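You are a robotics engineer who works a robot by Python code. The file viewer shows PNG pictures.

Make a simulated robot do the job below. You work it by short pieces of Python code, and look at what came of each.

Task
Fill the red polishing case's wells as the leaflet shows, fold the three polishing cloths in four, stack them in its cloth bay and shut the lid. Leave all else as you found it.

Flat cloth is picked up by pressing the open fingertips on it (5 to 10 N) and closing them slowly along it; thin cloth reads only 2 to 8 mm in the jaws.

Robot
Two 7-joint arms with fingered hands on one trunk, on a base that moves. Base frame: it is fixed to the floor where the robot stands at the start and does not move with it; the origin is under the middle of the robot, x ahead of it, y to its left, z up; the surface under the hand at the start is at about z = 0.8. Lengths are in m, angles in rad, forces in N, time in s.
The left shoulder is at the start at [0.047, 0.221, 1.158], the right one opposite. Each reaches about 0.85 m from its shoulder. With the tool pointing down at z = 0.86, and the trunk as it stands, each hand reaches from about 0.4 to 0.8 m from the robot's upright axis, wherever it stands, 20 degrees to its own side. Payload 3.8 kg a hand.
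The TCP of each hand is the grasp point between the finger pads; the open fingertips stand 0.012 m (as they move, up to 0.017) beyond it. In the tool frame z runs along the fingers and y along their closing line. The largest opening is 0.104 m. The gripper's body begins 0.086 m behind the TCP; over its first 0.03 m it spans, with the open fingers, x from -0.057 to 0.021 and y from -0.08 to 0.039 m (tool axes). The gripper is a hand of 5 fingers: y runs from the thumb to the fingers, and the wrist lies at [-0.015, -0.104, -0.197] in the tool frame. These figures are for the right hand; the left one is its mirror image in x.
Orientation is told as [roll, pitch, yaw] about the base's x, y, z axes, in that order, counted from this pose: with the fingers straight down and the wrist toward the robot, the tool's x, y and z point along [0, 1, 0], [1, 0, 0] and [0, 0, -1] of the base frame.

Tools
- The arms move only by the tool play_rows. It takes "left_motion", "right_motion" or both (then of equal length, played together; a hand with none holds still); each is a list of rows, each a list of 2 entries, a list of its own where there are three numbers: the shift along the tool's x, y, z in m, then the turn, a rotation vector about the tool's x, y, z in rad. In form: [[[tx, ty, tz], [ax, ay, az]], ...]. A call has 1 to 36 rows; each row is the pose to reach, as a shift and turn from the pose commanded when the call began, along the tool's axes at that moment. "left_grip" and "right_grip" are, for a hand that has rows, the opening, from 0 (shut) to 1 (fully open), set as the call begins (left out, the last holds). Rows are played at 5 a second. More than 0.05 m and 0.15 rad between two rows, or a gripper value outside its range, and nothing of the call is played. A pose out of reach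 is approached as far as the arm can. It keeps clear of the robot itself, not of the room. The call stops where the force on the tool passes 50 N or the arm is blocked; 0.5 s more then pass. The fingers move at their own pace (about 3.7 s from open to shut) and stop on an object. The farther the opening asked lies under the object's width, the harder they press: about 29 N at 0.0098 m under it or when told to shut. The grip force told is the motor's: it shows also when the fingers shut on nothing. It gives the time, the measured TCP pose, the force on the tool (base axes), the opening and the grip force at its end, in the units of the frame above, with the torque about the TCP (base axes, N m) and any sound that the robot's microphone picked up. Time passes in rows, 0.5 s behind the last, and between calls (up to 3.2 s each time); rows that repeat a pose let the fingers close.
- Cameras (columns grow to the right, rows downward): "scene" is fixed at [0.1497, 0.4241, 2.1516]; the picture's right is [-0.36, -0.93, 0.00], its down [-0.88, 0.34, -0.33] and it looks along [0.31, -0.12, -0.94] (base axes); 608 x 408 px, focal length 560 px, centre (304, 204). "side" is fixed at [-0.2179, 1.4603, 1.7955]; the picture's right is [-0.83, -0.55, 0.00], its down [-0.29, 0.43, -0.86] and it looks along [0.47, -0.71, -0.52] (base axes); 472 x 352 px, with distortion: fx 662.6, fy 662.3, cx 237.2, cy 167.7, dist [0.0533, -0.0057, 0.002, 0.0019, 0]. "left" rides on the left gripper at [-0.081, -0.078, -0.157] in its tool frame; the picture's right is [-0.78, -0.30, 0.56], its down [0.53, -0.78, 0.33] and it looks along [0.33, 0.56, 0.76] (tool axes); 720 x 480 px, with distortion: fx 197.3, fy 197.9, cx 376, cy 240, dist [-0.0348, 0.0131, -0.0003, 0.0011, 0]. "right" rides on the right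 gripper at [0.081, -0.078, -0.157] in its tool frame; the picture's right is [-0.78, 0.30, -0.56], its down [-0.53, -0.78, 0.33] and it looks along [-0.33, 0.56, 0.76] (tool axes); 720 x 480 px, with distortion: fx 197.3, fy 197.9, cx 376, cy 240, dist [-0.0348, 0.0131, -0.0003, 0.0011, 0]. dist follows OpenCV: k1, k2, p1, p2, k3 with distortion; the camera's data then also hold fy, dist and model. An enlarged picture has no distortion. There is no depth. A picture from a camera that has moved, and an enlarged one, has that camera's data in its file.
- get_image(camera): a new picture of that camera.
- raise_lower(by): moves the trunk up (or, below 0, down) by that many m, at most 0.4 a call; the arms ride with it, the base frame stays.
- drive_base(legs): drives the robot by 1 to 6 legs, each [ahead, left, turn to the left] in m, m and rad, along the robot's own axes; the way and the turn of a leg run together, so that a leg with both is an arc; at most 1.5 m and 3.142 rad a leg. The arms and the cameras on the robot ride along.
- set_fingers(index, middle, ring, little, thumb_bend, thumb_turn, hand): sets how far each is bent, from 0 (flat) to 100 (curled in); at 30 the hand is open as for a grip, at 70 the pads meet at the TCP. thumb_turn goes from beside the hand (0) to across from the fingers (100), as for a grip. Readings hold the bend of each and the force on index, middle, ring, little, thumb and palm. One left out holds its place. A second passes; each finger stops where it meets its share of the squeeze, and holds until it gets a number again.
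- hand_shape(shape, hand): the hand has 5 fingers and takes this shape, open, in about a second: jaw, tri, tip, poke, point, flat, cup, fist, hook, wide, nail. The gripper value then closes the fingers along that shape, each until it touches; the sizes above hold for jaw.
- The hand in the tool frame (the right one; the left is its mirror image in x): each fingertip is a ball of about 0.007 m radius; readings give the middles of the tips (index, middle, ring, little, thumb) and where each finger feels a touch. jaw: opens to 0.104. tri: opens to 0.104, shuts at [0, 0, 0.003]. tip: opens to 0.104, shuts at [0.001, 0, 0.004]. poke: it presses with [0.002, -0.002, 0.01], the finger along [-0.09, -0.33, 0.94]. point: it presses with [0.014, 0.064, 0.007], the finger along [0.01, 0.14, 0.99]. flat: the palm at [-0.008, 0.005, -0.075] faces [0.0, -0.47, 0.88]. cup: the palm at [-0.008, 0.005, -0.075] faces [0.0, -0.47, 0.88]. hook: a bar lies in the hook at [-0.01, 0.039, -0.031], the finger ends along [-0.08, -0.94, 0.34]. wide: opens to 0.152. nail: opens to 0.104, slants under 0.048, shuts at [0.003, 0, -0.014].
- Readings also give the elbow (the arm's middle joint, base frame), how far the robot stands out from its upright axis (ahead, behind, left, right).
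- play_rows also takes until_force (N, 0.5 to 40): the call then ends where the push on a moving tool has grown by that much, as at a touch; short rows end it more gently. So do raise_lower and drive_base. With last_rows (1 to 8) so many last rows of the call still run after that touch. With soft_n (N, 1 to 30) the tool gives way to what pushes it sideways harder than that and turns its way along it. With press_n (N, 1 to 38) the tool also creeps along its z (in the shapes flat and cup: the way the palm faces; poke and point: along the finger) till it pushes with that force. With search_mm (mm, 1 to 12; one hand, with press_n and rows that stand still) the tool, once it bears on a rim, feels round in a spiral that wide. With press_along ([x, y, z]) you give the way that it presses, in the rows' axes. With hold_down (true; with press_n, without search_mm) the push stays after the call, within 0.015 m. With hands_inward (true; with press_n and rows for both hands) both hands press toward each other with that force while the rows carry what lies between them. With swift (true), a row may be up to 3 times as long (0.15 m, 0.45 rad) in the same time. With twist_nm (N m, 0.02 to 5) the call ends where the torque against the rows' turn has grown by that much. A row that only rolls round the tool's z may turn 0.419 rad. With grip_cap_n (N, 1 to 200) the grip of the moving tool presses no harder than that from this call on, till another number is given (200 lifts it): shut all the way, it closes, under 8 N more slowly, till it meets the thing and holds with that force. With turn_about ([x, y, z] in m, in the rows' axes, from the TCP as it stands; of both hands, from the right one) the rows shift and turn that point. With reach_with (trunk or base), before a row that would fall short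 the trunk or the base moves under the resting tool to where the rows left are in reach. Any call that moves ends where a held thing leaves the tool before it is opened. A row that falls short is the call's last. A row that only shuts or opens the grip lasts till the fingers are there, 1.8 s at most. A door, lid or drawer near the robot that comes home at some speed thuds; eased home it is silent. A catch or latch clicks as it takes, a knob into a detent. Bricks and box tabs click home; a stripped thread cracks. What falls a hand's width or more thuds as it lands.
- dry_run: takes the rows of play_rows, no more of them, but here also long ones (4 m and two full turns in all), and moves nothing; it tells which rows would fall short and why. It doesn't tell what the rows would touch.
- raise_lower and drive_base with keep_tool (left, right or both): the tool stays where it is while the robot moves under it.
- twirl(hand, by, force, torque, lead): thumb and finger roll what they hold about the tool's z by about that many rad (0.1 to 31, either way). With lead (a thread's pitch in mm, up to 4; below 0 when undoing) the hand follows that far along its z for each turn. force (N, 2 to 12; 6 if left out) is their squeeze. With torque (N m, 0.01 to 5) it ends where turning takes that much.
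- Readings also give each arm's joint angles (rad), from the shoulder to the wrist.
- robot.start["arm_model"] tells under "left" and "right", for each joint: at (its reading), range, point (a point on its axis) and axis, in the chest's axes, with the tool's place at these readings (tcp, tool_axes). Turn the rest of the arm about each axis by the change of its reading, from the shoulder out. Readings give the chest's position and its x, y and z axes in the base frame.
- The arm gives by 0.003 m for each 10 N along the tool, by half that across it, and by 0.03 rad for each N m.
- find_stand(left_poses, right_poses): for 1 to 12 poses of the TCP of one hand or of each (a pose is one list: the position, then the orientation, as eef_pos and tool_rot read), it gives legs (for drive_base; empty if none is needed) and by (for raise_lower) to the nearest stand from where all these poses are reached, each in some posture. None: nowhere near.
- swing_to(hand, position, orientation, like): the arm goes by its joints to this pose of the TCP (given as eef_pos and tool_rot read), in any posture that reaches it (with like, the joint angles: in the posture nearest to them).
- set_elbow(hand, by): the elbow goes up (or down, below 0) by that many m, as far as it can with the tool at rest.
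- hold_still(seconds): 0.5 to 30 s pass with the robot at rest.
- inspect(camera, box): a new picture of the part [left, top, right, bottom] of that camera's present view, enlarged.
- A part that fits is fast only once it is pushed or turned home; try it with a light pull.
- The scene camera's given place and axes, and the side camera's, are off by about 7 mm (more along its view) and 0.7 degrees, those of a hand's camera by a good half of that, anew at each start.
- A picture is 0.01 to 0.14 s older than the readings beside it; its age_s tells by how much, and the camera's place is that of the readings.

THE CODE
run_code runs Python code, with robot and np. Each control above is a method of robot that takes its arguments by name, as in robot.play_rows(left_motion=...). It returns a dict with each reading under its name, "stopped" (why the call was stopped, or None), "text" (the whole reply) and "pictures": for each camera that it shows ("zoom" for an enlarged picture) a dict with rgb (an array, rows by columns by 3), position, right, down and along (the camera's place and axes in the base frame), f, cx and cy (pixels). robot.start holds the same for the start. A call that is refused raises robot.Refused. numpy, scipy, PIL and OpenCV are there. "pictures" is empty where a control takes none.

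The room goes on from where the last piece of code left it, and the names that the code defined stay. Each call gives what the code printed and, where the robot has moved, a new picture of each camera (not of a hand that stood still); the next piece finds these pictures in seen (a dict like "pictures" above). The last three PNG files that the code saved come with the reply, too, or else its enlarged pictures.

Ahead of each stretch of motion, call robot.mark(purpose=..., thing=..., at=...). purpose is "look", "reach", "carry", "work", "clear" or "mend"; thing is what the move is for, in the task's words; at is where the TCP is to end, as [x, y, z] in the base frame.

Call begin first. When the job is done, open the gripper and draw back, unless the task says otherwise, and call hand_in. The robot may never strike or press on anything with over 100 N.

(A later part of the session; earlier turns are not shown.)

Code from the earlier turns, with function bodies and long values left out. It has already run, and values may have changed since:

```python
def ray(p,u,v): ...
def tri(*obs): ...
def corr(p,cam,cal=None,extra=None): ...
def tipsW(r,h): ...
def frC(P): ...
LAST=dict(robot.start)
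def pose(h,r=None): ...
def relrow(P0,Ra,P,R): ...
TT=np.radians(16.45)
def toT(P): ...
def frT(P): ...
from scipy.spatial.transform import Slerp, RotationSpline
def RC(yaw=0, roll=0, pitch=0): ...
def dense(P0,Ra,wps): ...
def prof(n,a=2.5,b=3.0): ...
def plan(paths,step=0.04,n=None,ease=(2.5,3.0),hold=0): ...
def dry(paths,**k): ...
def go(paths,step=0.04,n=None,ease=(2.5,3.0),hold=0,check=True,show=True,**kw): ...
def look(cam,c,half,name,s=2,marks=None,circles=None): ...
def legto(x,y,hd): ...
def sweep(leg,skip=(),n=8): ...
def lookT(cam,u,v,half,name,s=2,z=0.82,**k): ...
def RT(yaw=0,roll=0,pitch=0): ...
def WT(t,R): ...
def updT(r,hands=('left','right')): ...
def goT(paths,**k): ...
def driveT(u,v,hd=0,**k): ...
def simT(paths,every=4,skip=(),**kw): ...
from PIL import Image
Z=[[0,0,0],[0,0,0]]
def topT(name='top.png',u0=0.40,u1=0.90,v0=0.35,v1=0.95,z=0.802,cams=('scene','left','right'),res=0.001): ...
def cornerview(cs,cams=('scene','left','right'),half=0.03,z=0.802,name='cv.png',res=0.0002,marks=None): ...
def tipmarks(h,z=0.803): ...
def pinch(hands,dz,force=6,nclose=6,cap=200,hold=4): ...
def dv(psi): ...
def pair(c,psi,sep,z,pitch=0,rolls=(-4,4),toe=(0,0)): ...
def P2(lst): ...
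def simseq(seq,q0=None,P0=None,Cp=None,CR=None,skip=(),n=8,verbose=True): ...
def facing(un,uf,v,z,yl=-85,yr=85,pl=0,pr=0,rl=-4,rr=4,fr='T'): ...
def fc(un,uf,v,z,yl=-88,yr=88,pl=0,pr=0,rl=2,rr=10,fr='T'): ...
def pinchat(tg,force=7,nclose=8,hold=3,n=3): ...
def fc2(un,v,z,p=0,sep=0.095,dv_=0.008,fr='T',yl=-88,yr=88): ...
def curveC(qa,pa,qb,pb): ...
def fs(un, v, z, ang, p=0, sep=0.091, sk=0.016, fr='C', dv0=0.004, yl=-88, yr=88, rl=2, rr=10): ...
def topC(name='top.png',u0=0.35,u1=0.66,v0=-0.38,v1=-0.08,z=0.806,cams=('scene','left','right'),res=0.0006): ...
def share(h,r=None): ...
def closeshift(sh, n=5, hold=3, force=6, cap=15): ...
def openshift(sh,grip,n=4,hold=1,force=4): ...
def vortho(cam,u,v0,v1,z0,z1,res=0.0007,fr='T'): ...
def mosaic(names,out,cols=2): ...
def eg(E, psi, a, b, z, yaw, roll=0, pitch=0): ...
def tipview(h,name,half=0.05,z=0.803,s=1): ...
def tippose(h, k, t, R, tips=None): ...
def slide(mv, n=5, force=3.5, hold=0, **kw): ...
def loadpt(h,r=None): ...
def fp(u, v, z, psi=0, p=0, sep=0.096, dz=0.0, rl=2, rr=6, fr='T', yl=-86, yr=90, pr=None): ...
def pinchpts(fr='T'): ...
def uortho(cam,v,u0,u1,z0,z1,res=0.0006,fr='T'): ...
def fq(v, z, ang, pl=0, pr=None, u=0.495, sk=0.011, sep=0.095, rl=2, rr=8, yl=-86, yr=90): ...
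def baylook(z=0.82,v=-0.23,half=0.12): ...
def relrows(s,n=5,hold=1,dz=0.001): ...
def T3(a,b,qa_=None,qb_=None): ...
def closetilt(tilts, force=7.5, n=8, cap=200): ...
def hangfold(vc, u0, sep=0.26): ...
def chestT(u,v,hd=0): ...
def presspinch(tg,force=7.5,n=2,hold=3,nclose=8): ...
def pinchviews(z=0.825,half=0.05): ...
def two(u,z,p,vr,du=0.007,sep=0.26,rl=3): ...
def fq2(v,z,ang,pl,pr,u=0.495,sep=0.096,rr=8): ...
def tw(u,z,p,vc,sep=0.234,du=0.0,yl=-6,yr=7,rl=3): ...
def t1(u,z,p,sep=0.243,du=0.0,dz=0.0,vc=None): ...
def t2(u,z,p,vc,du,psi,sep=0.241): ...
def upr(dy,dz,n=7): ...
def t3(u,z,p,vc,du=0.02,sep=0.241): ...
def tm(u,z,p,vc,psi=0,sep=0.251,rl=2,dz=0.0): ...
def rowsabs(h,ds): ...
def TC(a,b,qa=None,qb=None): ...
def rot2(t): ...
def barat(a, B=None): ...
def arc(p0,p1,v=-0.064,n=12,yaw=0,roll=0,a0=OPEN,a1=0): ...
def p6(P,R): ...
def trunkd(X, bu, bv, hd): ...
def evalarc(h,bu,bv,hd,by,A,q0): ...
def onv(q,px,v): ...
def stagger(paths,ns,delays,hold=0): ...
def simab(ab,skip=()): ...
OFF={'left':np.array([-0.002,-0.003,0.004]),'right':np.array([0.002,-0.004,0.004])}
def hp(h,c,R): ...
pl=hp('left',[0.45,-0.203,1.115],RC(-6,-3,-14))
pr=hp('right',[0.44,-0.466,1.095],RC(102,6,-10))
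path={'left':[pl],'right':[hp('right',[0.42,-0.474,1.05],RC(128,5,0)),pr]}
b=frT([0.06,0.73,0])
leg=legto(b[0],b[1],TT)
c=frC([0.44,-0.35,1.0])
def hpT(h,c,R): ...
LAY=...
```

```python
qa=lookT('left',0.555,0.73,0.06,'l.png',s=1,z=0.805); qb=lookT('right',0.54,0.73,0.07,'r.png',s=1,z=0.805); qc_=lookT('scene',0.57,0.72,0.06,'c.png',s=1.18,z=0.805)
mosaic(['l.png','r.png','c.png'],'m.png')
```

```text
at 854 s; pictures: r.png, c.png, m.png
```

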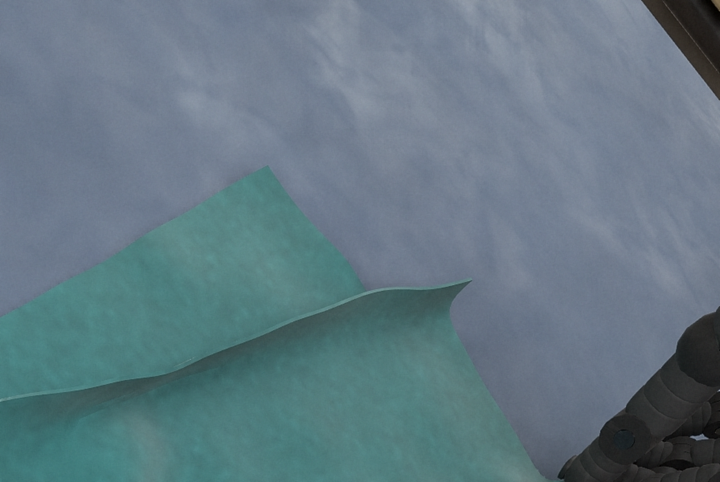

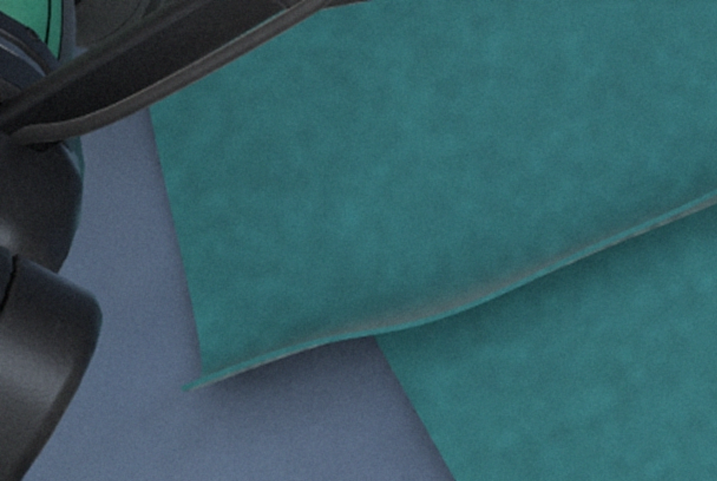

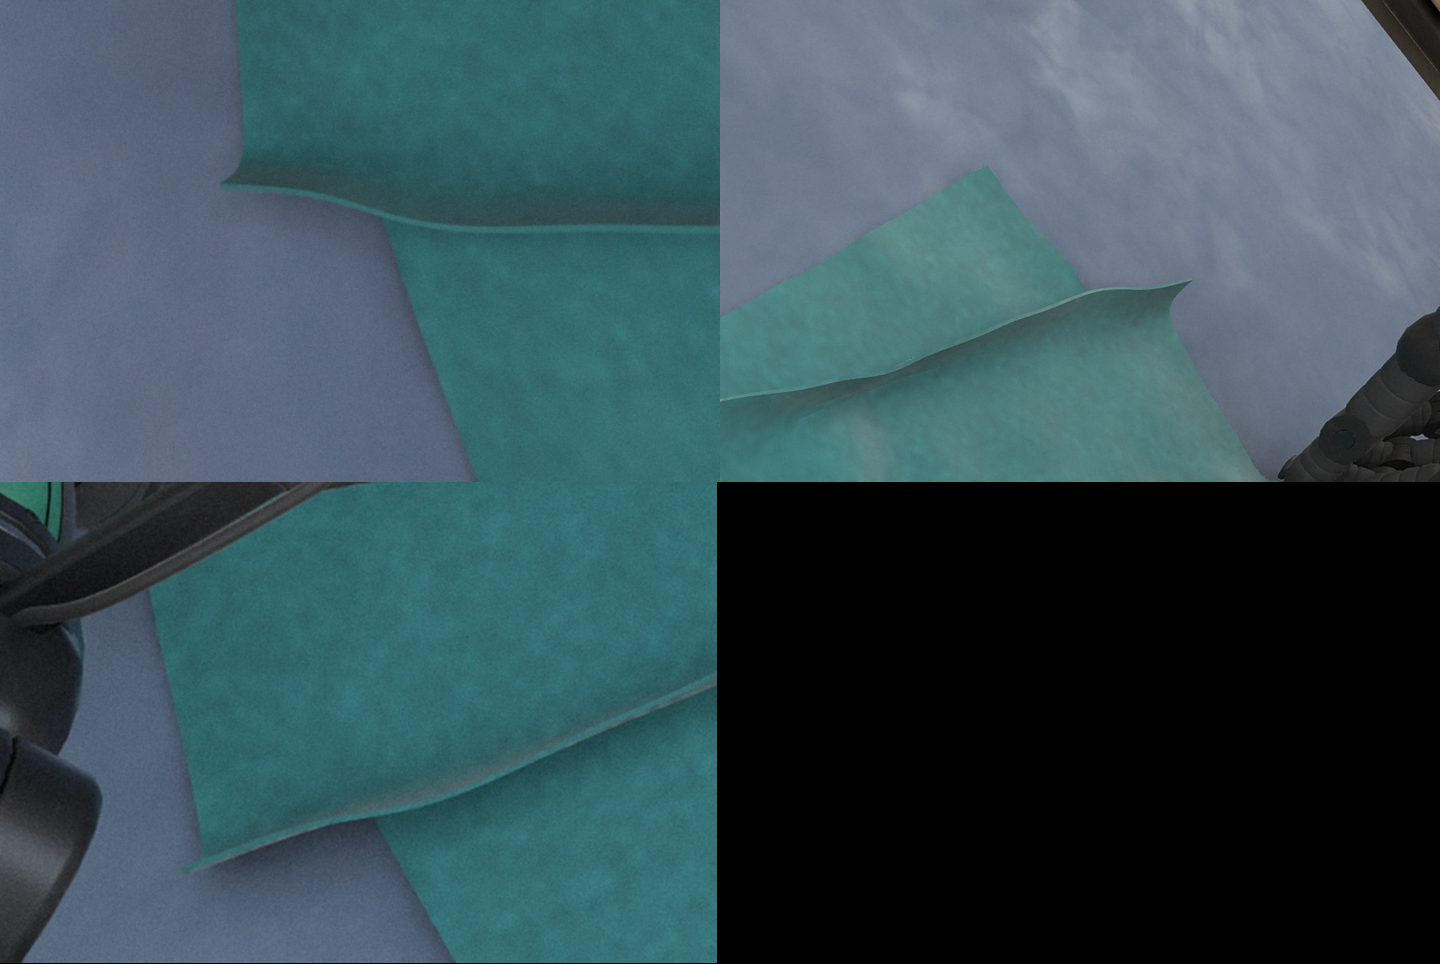

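```python
qL=corr(qa,'left'); qR=corr(qb,'right'); qC=corr(qc_,'scene')
def TT_(a,b,q1,q2):
    X,e=tri((q1,*a),(q2,*b)); return np.round(toT(X),4),round(float(e[0]),4)
def onz(q,px,z):
    o,d=ray(q,*px); return np.round(toT(o+d*(z-o[2])/d[2]),4)
print('IL',TT_((221,185),(472,280),qL,qR),TT_((472,280),(183,388),qR,qC),TT_((221,185),(183,388),qL,qC))
print('OL',onz(qR,(267,166),0.801))
for z in (0.815,0.82):
    print(z,[onz(qL,p,z) for p in [(221,185),(300,196),(385,217),(450,229),(600,229)]])
print('lip foot',onz(qL,(243,160),0.803),'top hem',onz(qL,(237,0),0.803),'outer left hem',onz(qL,(385,220),0.801),onz(qL,(475,480),0.801))
print('right cam: outer left hem',onz(qR,(365,288),0.801),'outer near hem',onz(qR,(0,316),0.801))
```

```text
IL (array([0.5775, 0.7521, 0.8227]), 0.0021) (array([0.5778, 0.7606, 0.8176]), 0.0025) (array([0.5755, 0.7612, 0.8118]), 0.0013)
OL [0.495  0.7347 0.801 ]
0.815 [array([0.5748, 0.7579, 0.815 ]), array([0.5663, 0.736 , 0.815 ]), array([0.5566, 0.716 , 0.815 ]), array([0.5506, 0.7021, 0.815 ]), array([0.5428, 0.6714, 0.815 ])]
0.82 [array([0.5752, 0.7545, 0.82  ]), array([0.5669, 0.7332, 0.82  ]), array([0.5575, 0.7138, 0.82  ]), array([0.5517, 0.7002, 0.82  ]), array([0.5441, 0.6704, 0.82  ])]
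lip foot [0.5773 0.7563 0.803 ] top hem [0.616  0.7404 0.803 ] outer left hem [0.5535 0.7226 0.801 ] [0.5066 0.726  0.801 ]
right cam: outer left hem [0.5534 0.7308 0.801 ] outer near hem [0.4853 0.5774 0.801 ]
at 854 s; pictures: none, as the robot has not moved
```

```python
PL,RL=pose('left'); PR,RR_=pose('right')
dl=frT([0.010,0.002,-0.004]); dr=frT([0.004,-0.006,-0.004])
ks=(0.15,0.4,0.7,0.9,1.0,1.0)
robot.mark(purpose='mend',thing='teal polishing cloth (let go of its fold, reach for its upper corner)',at=frT([0.568,0.738,0.815]).tolist())
Lhov=WT([0.568,0.738,0.84],RT(-20,-1,0)); Rw=WT([0.615,0.565,0.875],RT(90,4,-2))
def rowsfrom(h,first,wps,n):
    # rows: the given poses first, then on through the way points
    P0,R_=pose(h); Pd,Rd,c=dense(*first[-1],wps); fr=prof(n,2.0,3.0)[0]; idx=np.interp(fr*c[-1],c,np.arange(len(c)))
    Pi=np.stack([np.interp(idx,np.arange(len(c)),Pd[:,k]) for k in range(3)],1); Ri=Slerp(np.arange(len(c)),Rd)(np.clip(idx,0,len(c)-1)).as_matrix()
    Ps=[p for p,_ in first]+list(Pi); Rs=[r_ for _,r_ in first]+list(Ri)
    return [relrow(P0,R_,p,r_) for p,r_ in zip(Ps,Rs)],(Ps,Rs)
rl,al=rowsfrom('left',[(PL+dl*k,RL) for k in ks],[(PL+dl+[0,0,0.028],RL),WT([0.615,0.725,0.862],RT(-12,-1,1)),Lhov],10)
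rr,ar=rowsfrom('right',[(PR+dr*k,RR_) for k in ks],[(PR+dr+[0,0,0.035],RR_),Rw],10)
simab({'left':al,'right':ar})
r=updT(robot.play_rows(left_motion=rl,right_motion=rr,left_grip=0.34,right_grip=0.45))
topT('top.png',0.44,0.70,0.38,0.79,z=0.803,res=0.0008)
tipview('left','l.png',half=0.05,z=0.803); lookT('right',0.56,0.73,0.07,'r.png',s=1,z=0.815)
mosaic(['l.png','r.png'],'m.png'); Image.open('top.png').save('top2.png')
print(np.round(toT(tipsW(LAST,'left')),4))
```

```text
rows 16 err 0.000 step 0.023 rot 0.069 room (0.073, 'right', 3, 'table', 'hand') hands (0.082, 15, 'fing', 'fing') {'left': array([ 1.49,  0.62, -1.69,  1.88,  0.74, -1.06,  1.17]), 'right': array([ 1.45,  0.72, -1.43,  1.19,  2.07, -1.27, -1.23])}
t=857.9 stopped=None
 left T[0.5683 0.7379 0.8401] rot[ -0.9   0.2 -19.8] F[-0.3  0.2  0.4] w=0.0344 ff=0.1 [0.0, 0.0, 0.0, 0.1, 0.0, 0.0] elb[0.37 1.09 1.1 ] q[ 1.5   0.61 -1.7   1.88  0.74 -1.06  1.18]
 right T[0.6156 0.5643 0.8751] rot[ 3.9 -2.2 89.5] F[-0.5  0.4  0.4] w=0.0465 ff=0.1 [0.1, 0.0, 0.0, 0.1, 0.0, 0.0] elb[0.34 0.34 1.1 ] q[ 1.43  0.72 -1.41  1.2   2.06 -1.27 -1.23]
  * stops so far: 2, the hardest at 89 N
[[0.5901 0.7232 0.837 ]
 [0.5957 0.7398 0.8367]
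 [0.6018 0.7555 0.84  ]
 [0.608  0.7691 0.8515]
 [0.5441 0.7468 0.8374]]
at 858 s; pictures: scene, right, left, side, r.png, m.png, top2.png
```

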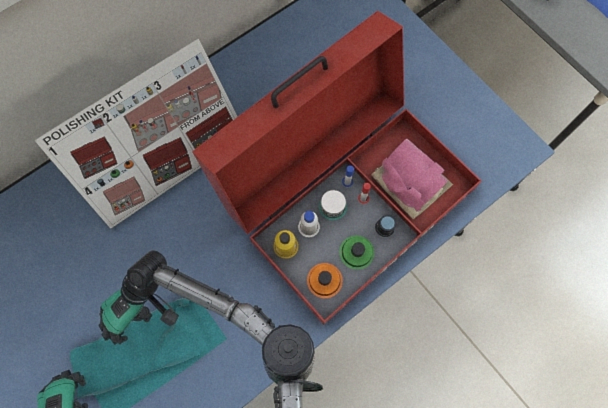

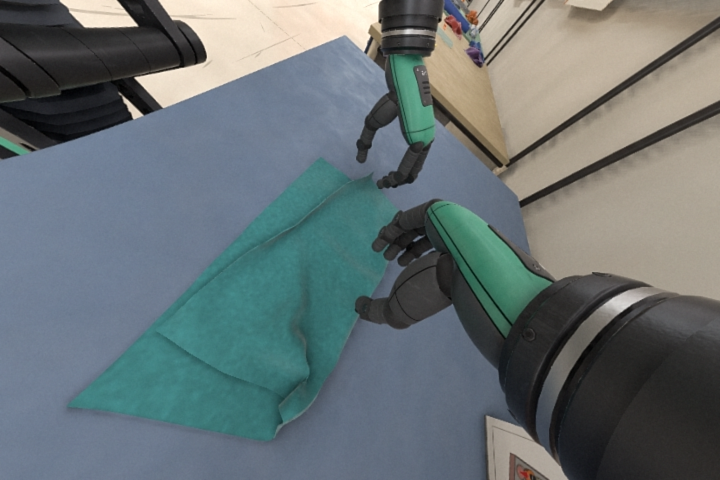

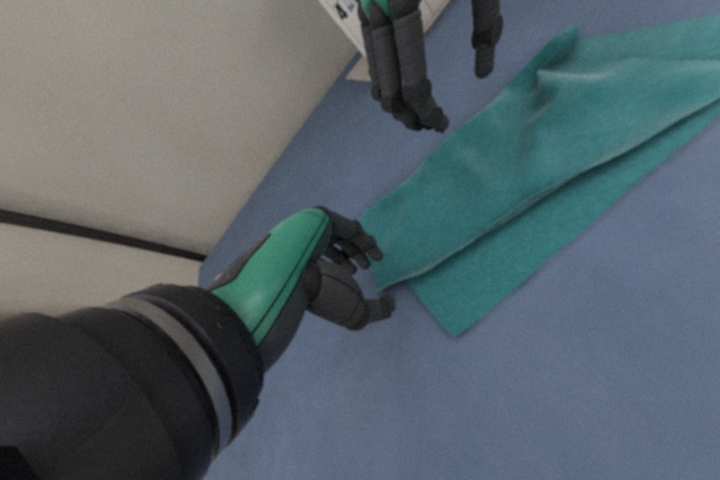

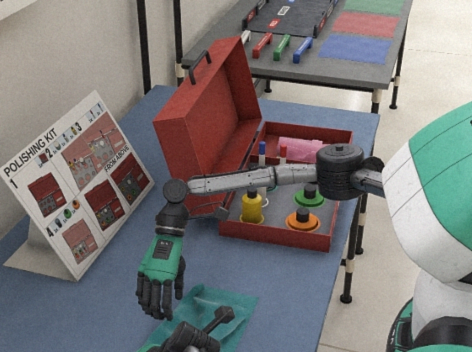

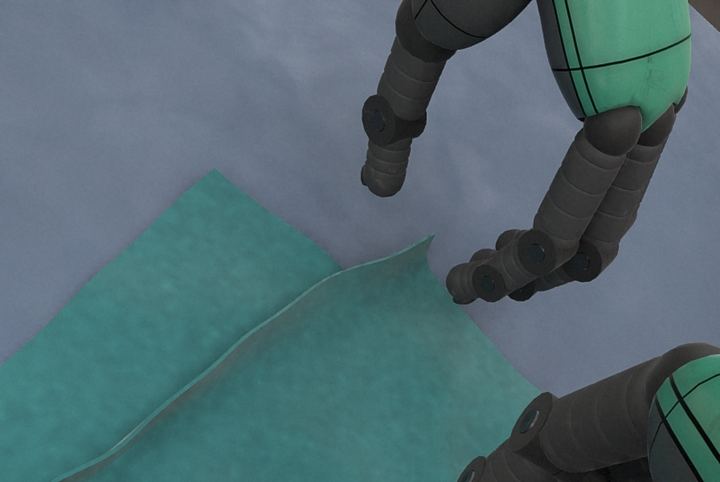

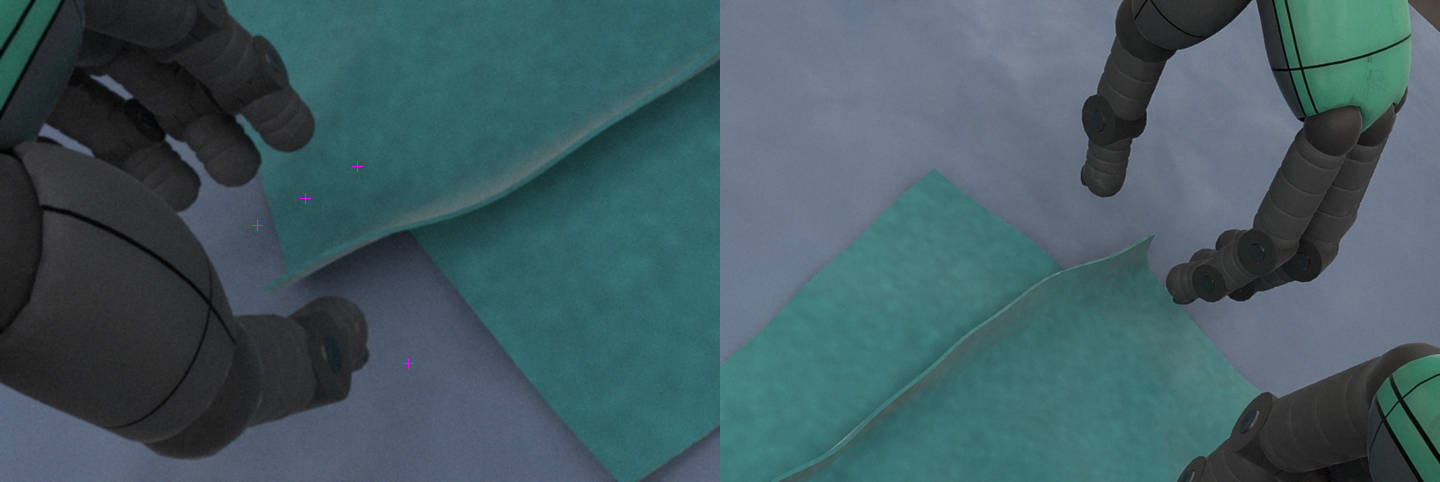

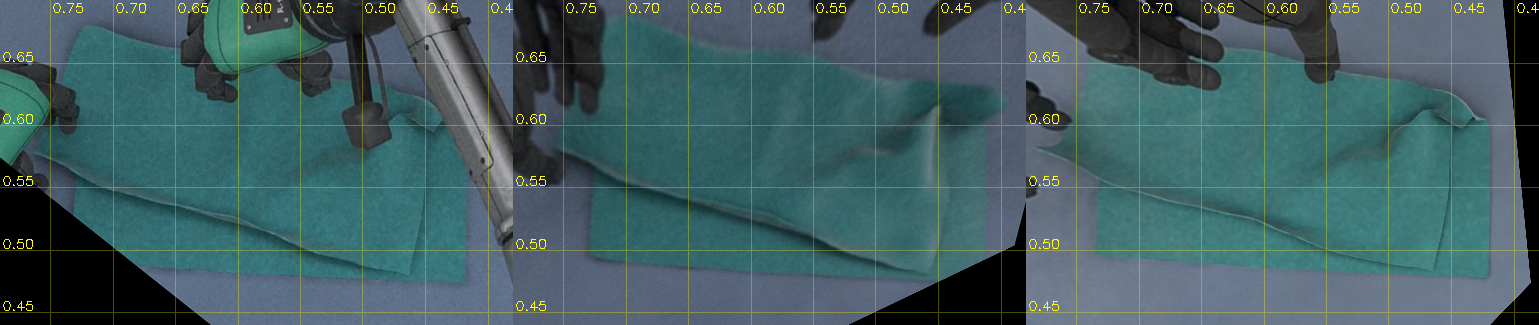

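```python
Lg=WT([0.5695,0.735,0.8165],RT(-20,-1,0))
robot.mark(purpose='mend',thing='teal polishing cloth (draw its upper corner onto the lower one)',at=frT([0.507,0.708,0.818]).tolist())
rows,_=plan({'left':[Lg]},n=4); r=updT(robot.play_rows(**rows),('left',))
r=updT(robot.play_rows(left_motion=[Z]*7,left_grip=0.0,grip_cap_n=8),('left',))
print(LAST['left_fingertips'])
qa=lookT('left',0.565,0.735,0.04,'l.png',s=1,z=0.812); qb=lookT('right',0.565,0.735,0.05,'r.png',s=1,z=0.815)
mosaic(['l.png','r.png'],'m.png')
topT('top.png',0.46,0.70,0.62,0.79,z=0.801,res=0.0005,cams=('left','right'))
```

```text
t=859.0 stopped=None
 left T[0.5696 0.7355 0.8168] rot[ -0.9   0.2 -19.8] F[-0.1  0.1  0.3] w=0.0344 ff=0.1 [0.0, 0.0, 0.1, 0.1, 0.0, 0.0] elb[0.37 1.09 1.09] q[ 1.45  0.59 -1.71  1.83  0.7  -1.03  1.19]
  * stops so far: 2, the hardest at 89 N
t=862.2 stopped=None
 left T[0.5693 0.7354 0.8173] rot[ -0.9   0.2 -19.8] F[-0.2  0.3  1.4] w=0.0000 ff=7.7 [0.1, 0.1, 0.1, 0.0, 0.0, 0.0] elb[0.37 1.09 1.09] q[ 1.45  0.59 -1.71  1.83  0.7  -1.03  1.19]
  * left_mean force: [-0.18, 0.2, 0.83]
  * right_mean force: [-0.59, 0.14, 0.35]
  * stops so far: 2, the hardest at 89 N
[[-0.0077, 0.0037, 0.0035], [0.0118, 0.002, 0.005], [0.028, -0.0014, 0.0004], [0.0435, 0.0016, -0.0127], [0.0, -0.0085, 0.0041]]
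at 862 s; pictures: scene, left, side, r.png, m.png, top.png
```

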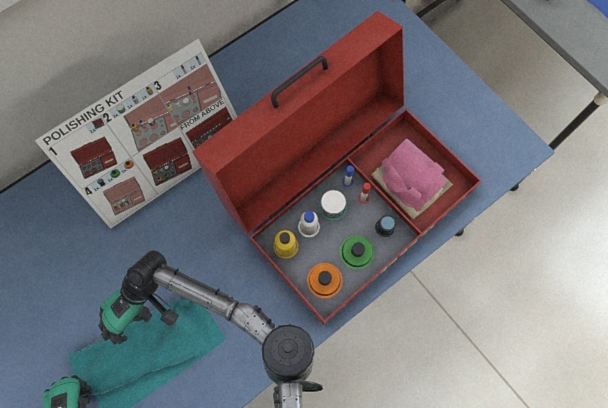

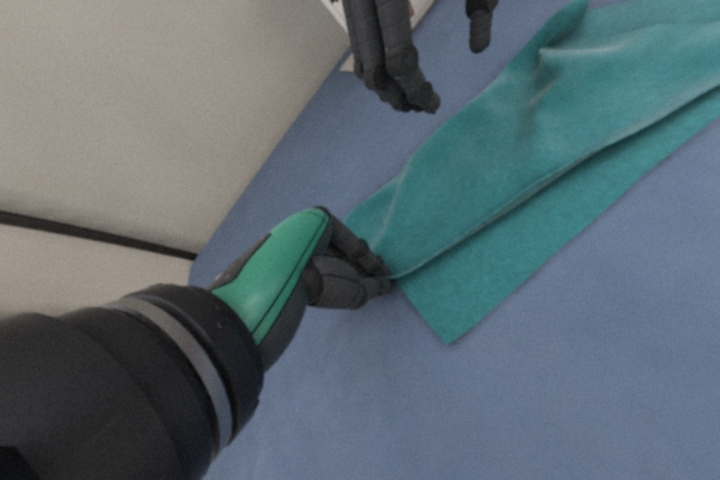

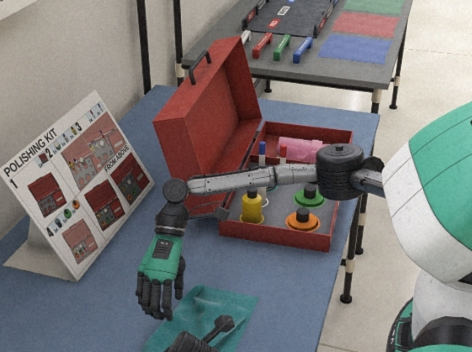

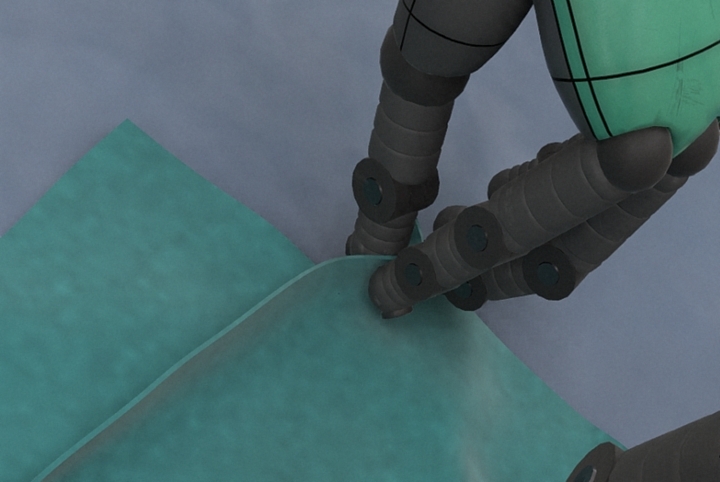

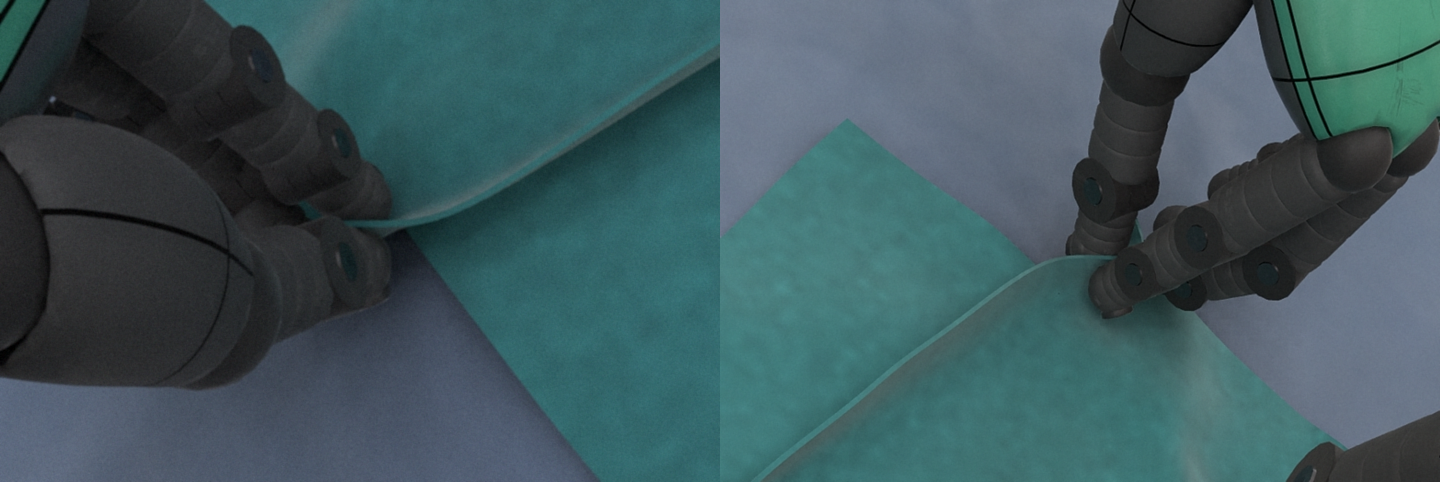

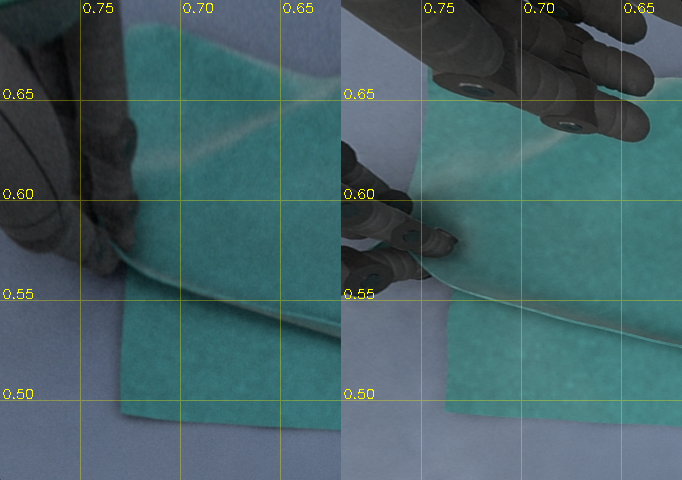

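```python
path={'left':[WT([0.555,0.731,0.8235],RT(-17,-1,0)),WT([0.525,0.716,0.8235],RT(-9,-1,0)),WT([0.506,0.7075,0.8215],RT(-5,-1,0))]}
r=goT(path,step=0.01,hold=1)
print(LAST['left_fingertips'])
qa=lookT('left',0.52,0.70,0.06,'l.png',s=1,z=0.808); qb=lookT('right',0.55,0.71,0.09,'r.png',s=1,z=0.808)
mosaic(['l.png','r.png'],'m.png')
topT('top.png',0.44,0.70,0.38,0.79,z=0.803,res=0.0008)
```

```text
t=864.9 stopped=None
 left T[0.5058 0.7072 0.8205] rot[-1.2 -0.1 -5.3] F[0.1 0.4 0.5] w=0.0000 ff=7.9 [0.0, 0.0, 0.1, 0.0, 0.0, 0.0] elb[0.37 1.06 1.08] q[ 1.41  0.48 -1.72  1.99  0.56 -1.38  1.6 ]
  * stops so far: 2, the hardest at 89 N
[[-0.0065, 0.004, 0.0045], [0.0118, 0.002, 0.005], [0.028, -0.0014, 0.0004], [0.0435, 0.0016, -0.0127], [-0.0007, -0.0061, 0.0044]]
at 867 s; pictures: scene, left, side, r.png, m.png, top.png
```

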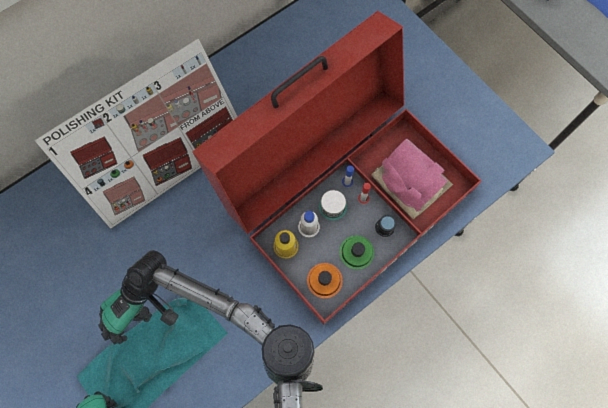

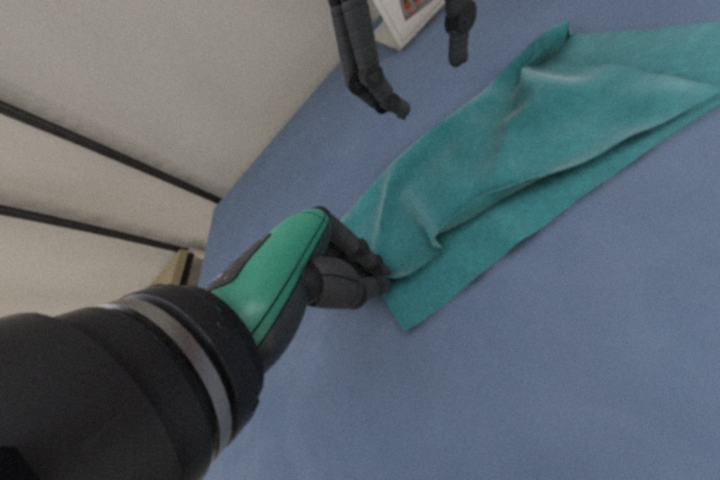

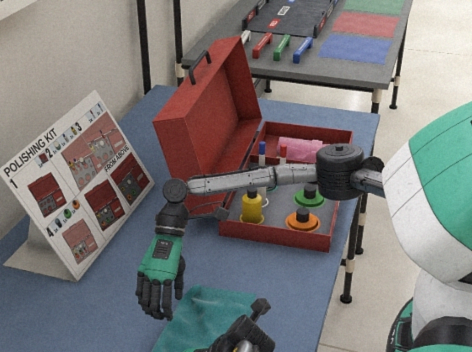

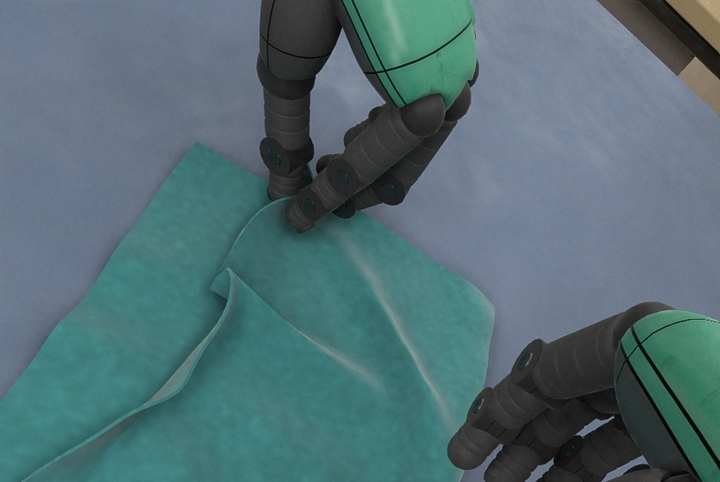

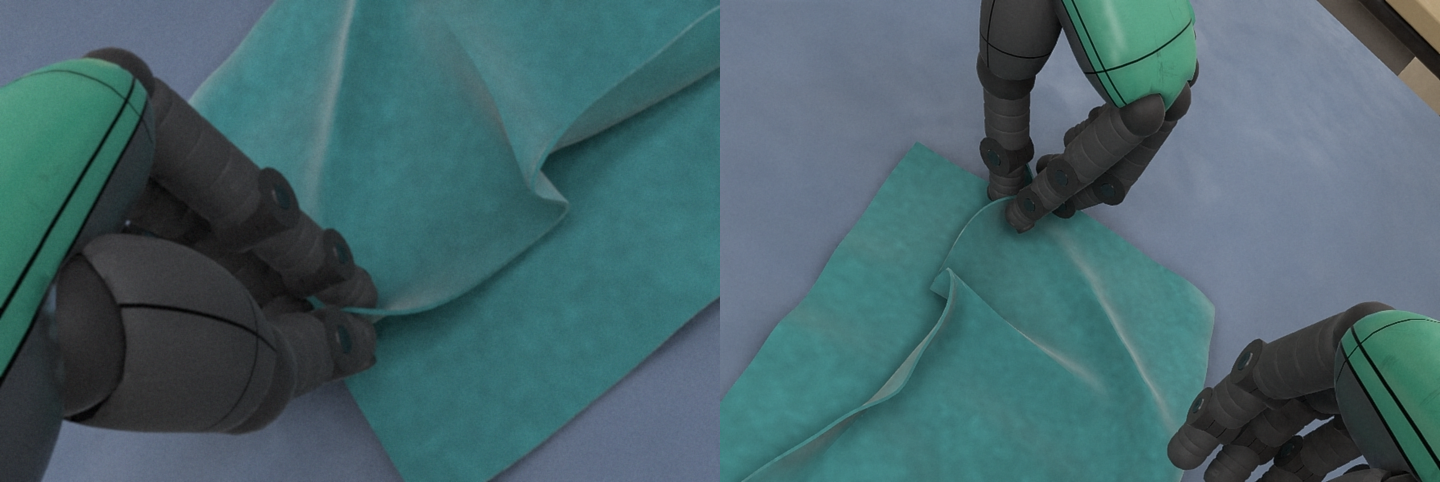

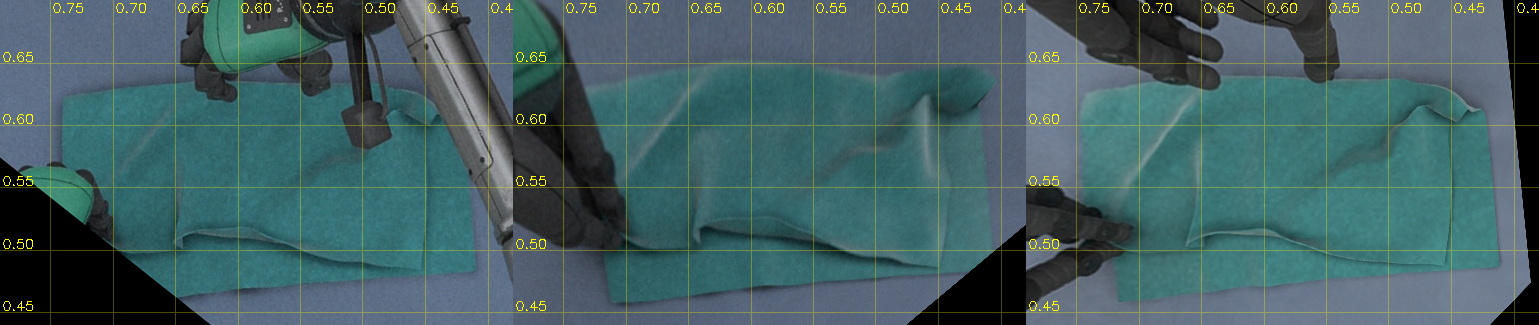

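```python
path={'left':[WT([0.518,0.709,0.865],RT(-5,-1,0)),WT([0.508,0.703,0.905],RT(-4,-1,-2)),WT([0.482,0.693,0.895],RT(-2,-1,-2)),WT([0.472,0.689,0.855],RT(0,-1,-1))]}
simT(path,step=0.018)
r=goT(path,step=0.018,hold=1)
print(LAST['left_fingertips'])
qa=lookT('left',0.49,0.69,0.07,'l.png',s=1,z=0.82); qb=lookT('right',0.52,0.70,0.10,'r.png',s=1,z=0.82)
mosaic(['l.png','r.png'],'m.png')
topT('top.png',0.40,0.68,0.38,0.79,z=0.801,res=0.0008)
```

```text
sim rows 12 err 0.000 room (0.073, 'left', 0, 'table', 'hand') hands (0.077, 3, 'fing', 'fing') {'left': array([ 1.44,  0.4 , -1.7 ,  2.08,  0.6 , -1.59,  1.75])}
t=872.9 stopped=None
 left T[0.4722 0.6888 0.855 ] rot[-1.1 -1.  -0. ] F[-0.3  0.5  0.5] w=0.0000 ff=8.0 [0.1, 0.0, 0.0, 0.0, 0.1, 0.1] elb[0.39 1.03 1.08] q[ 1.44  0.39 -1.69  2.08  0.6  -1.6   1.75]
  * stops so far: 2, the hardest at 89 N
[[-0.0065, 0.004, 0.0045], [0.0118, 0.002, 0.005], [0.028, -0.0014, 0.0004], [0.0435, 0.0016, -0.0127], [-0.0007, -0.0061, 0.0044]]
at 873 s; pictures: scene, left, side, r.png, m.png, top.png
```

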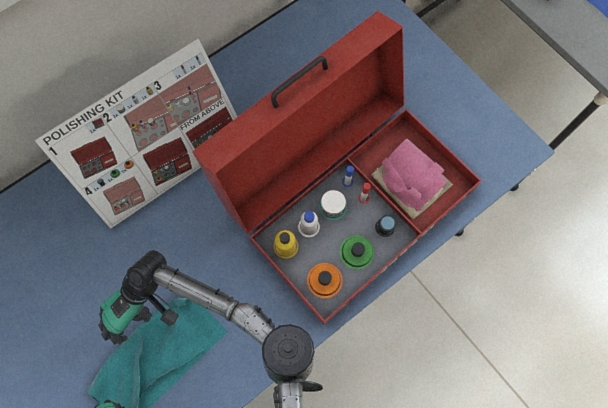

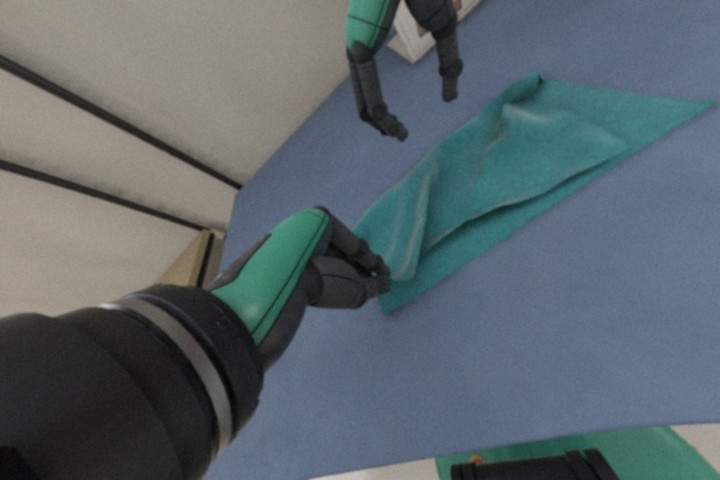

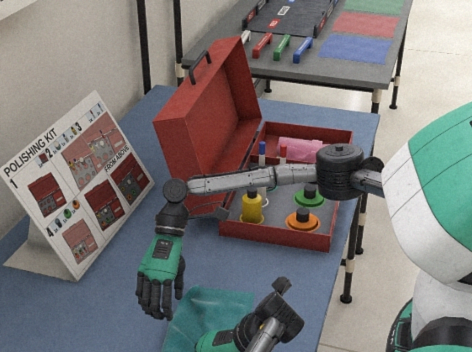

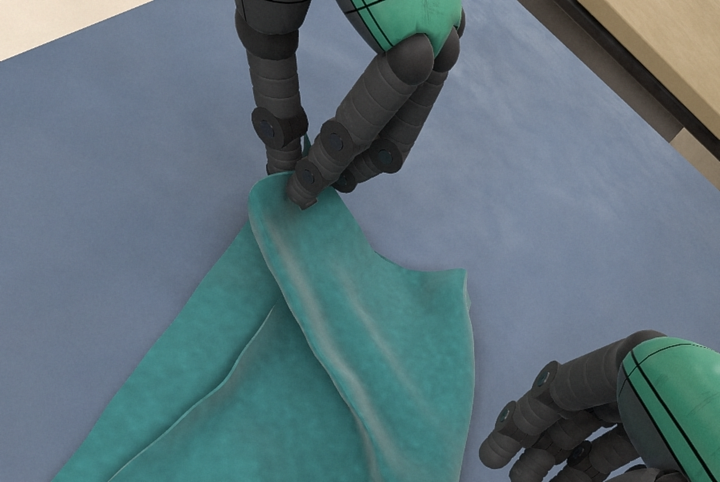

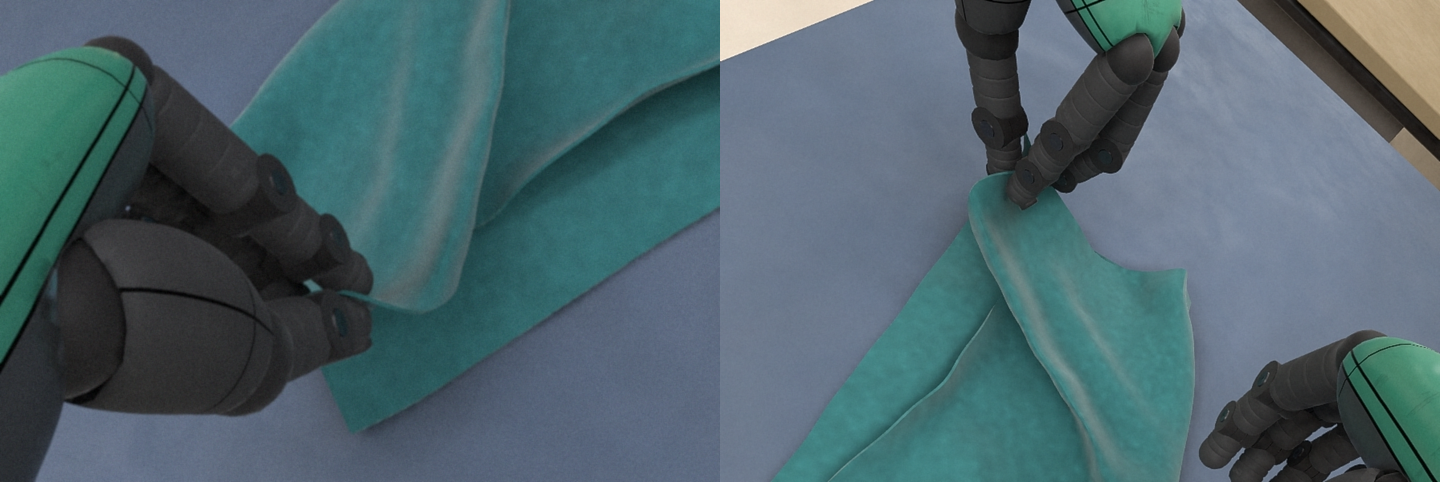

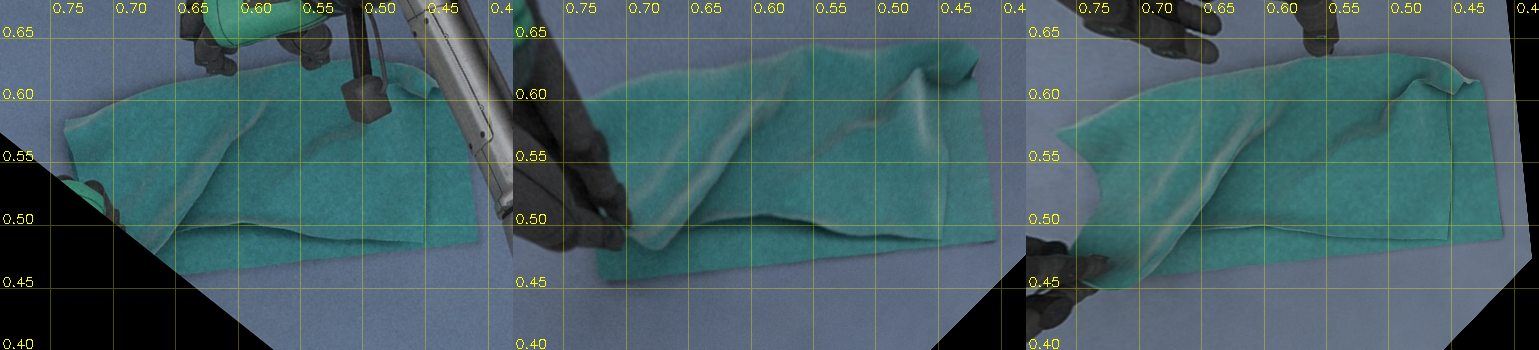

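```python
path={'left':[WT([0.467,0.6925,0.8195],RT(-2,-1,0))],'right':[WT([0.555,0.548,0.862],RT(89,3,5)),WT([0.523,0.548,0.829],RT(88,2,10))]}
simT(path,step=0.022)
robot.mark(purpose='mend',thing='teal polishing cloth (hold its left corners, stroke the upper layer flat)',at=frT([0.523,0.50,0.823]).tolist())
r=goT(path,step=0.022,hold=1)
print(np.round(toT(tipsW(LAST,'right')),4))
qa=lookT('left',0.50,0.63,0.08,'l.png',s=1,z=0.81); qb=lookT('right',0.52,0.62,0.09,'r.png',s=1,z=0.81)
mosaic(['l.png','r.png'],'m.png')
topT('top.png',0.40,0.68,0.38,0.79,z=0.802,res=0.0008)
```

```text
sim rows 8 err 0.000 room (0.069, 'left', 7, 'table', 'hand') hands (0.055, 7, 'fing', 'fing') {'left': array([ 1.4 ,  0.41, -1.75,  2.05,  0.54, -1.52,  1.74]), 'right': array([ 1.42,  0.97, -1.54,  1.71,  1.78, -1.1 , -0.92])}
t=874.8 stopped=None
 left T[0.4677 0.6928 0.8204] rot[-1.  -0.3 -1.6] F[0.1 0.3 1.2] w=0.0000 ff=8.4 [0.0, 0.0, 0.0, 0.0, 0.0, 0.0] elb[0.38 1.04 1.07] q[ 1.4   0.41 -1.75  2.06  0.53 -1.52  1.75]
 right T[0.5226 0.5489 0.8293] rot[ 2.4  9.8 88.7] F[-0.3  0.3  0.6] w=0.0465 ff=0.1 [0.0, 0.1, 0.1, 0.0, 0.0, 0.0] elb[0.29 0.28 1.11] q[ 1.42  0.97 -1.54  1.71  1.79 -1.11 -0.92]
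  * stops so far: 2, the hardest at 89 N
[[0.5173 0.578  0.8204]
 [0.5337 0.5776 0.8202]
 [0.5519 0.5782 0.8226]
 [0.5667 0.5819 0.8337]
 [0.5223 0.5168 0.8317]]
at 875 s; pictures: scene, right, left, side, r.png, m.png, top.png
```

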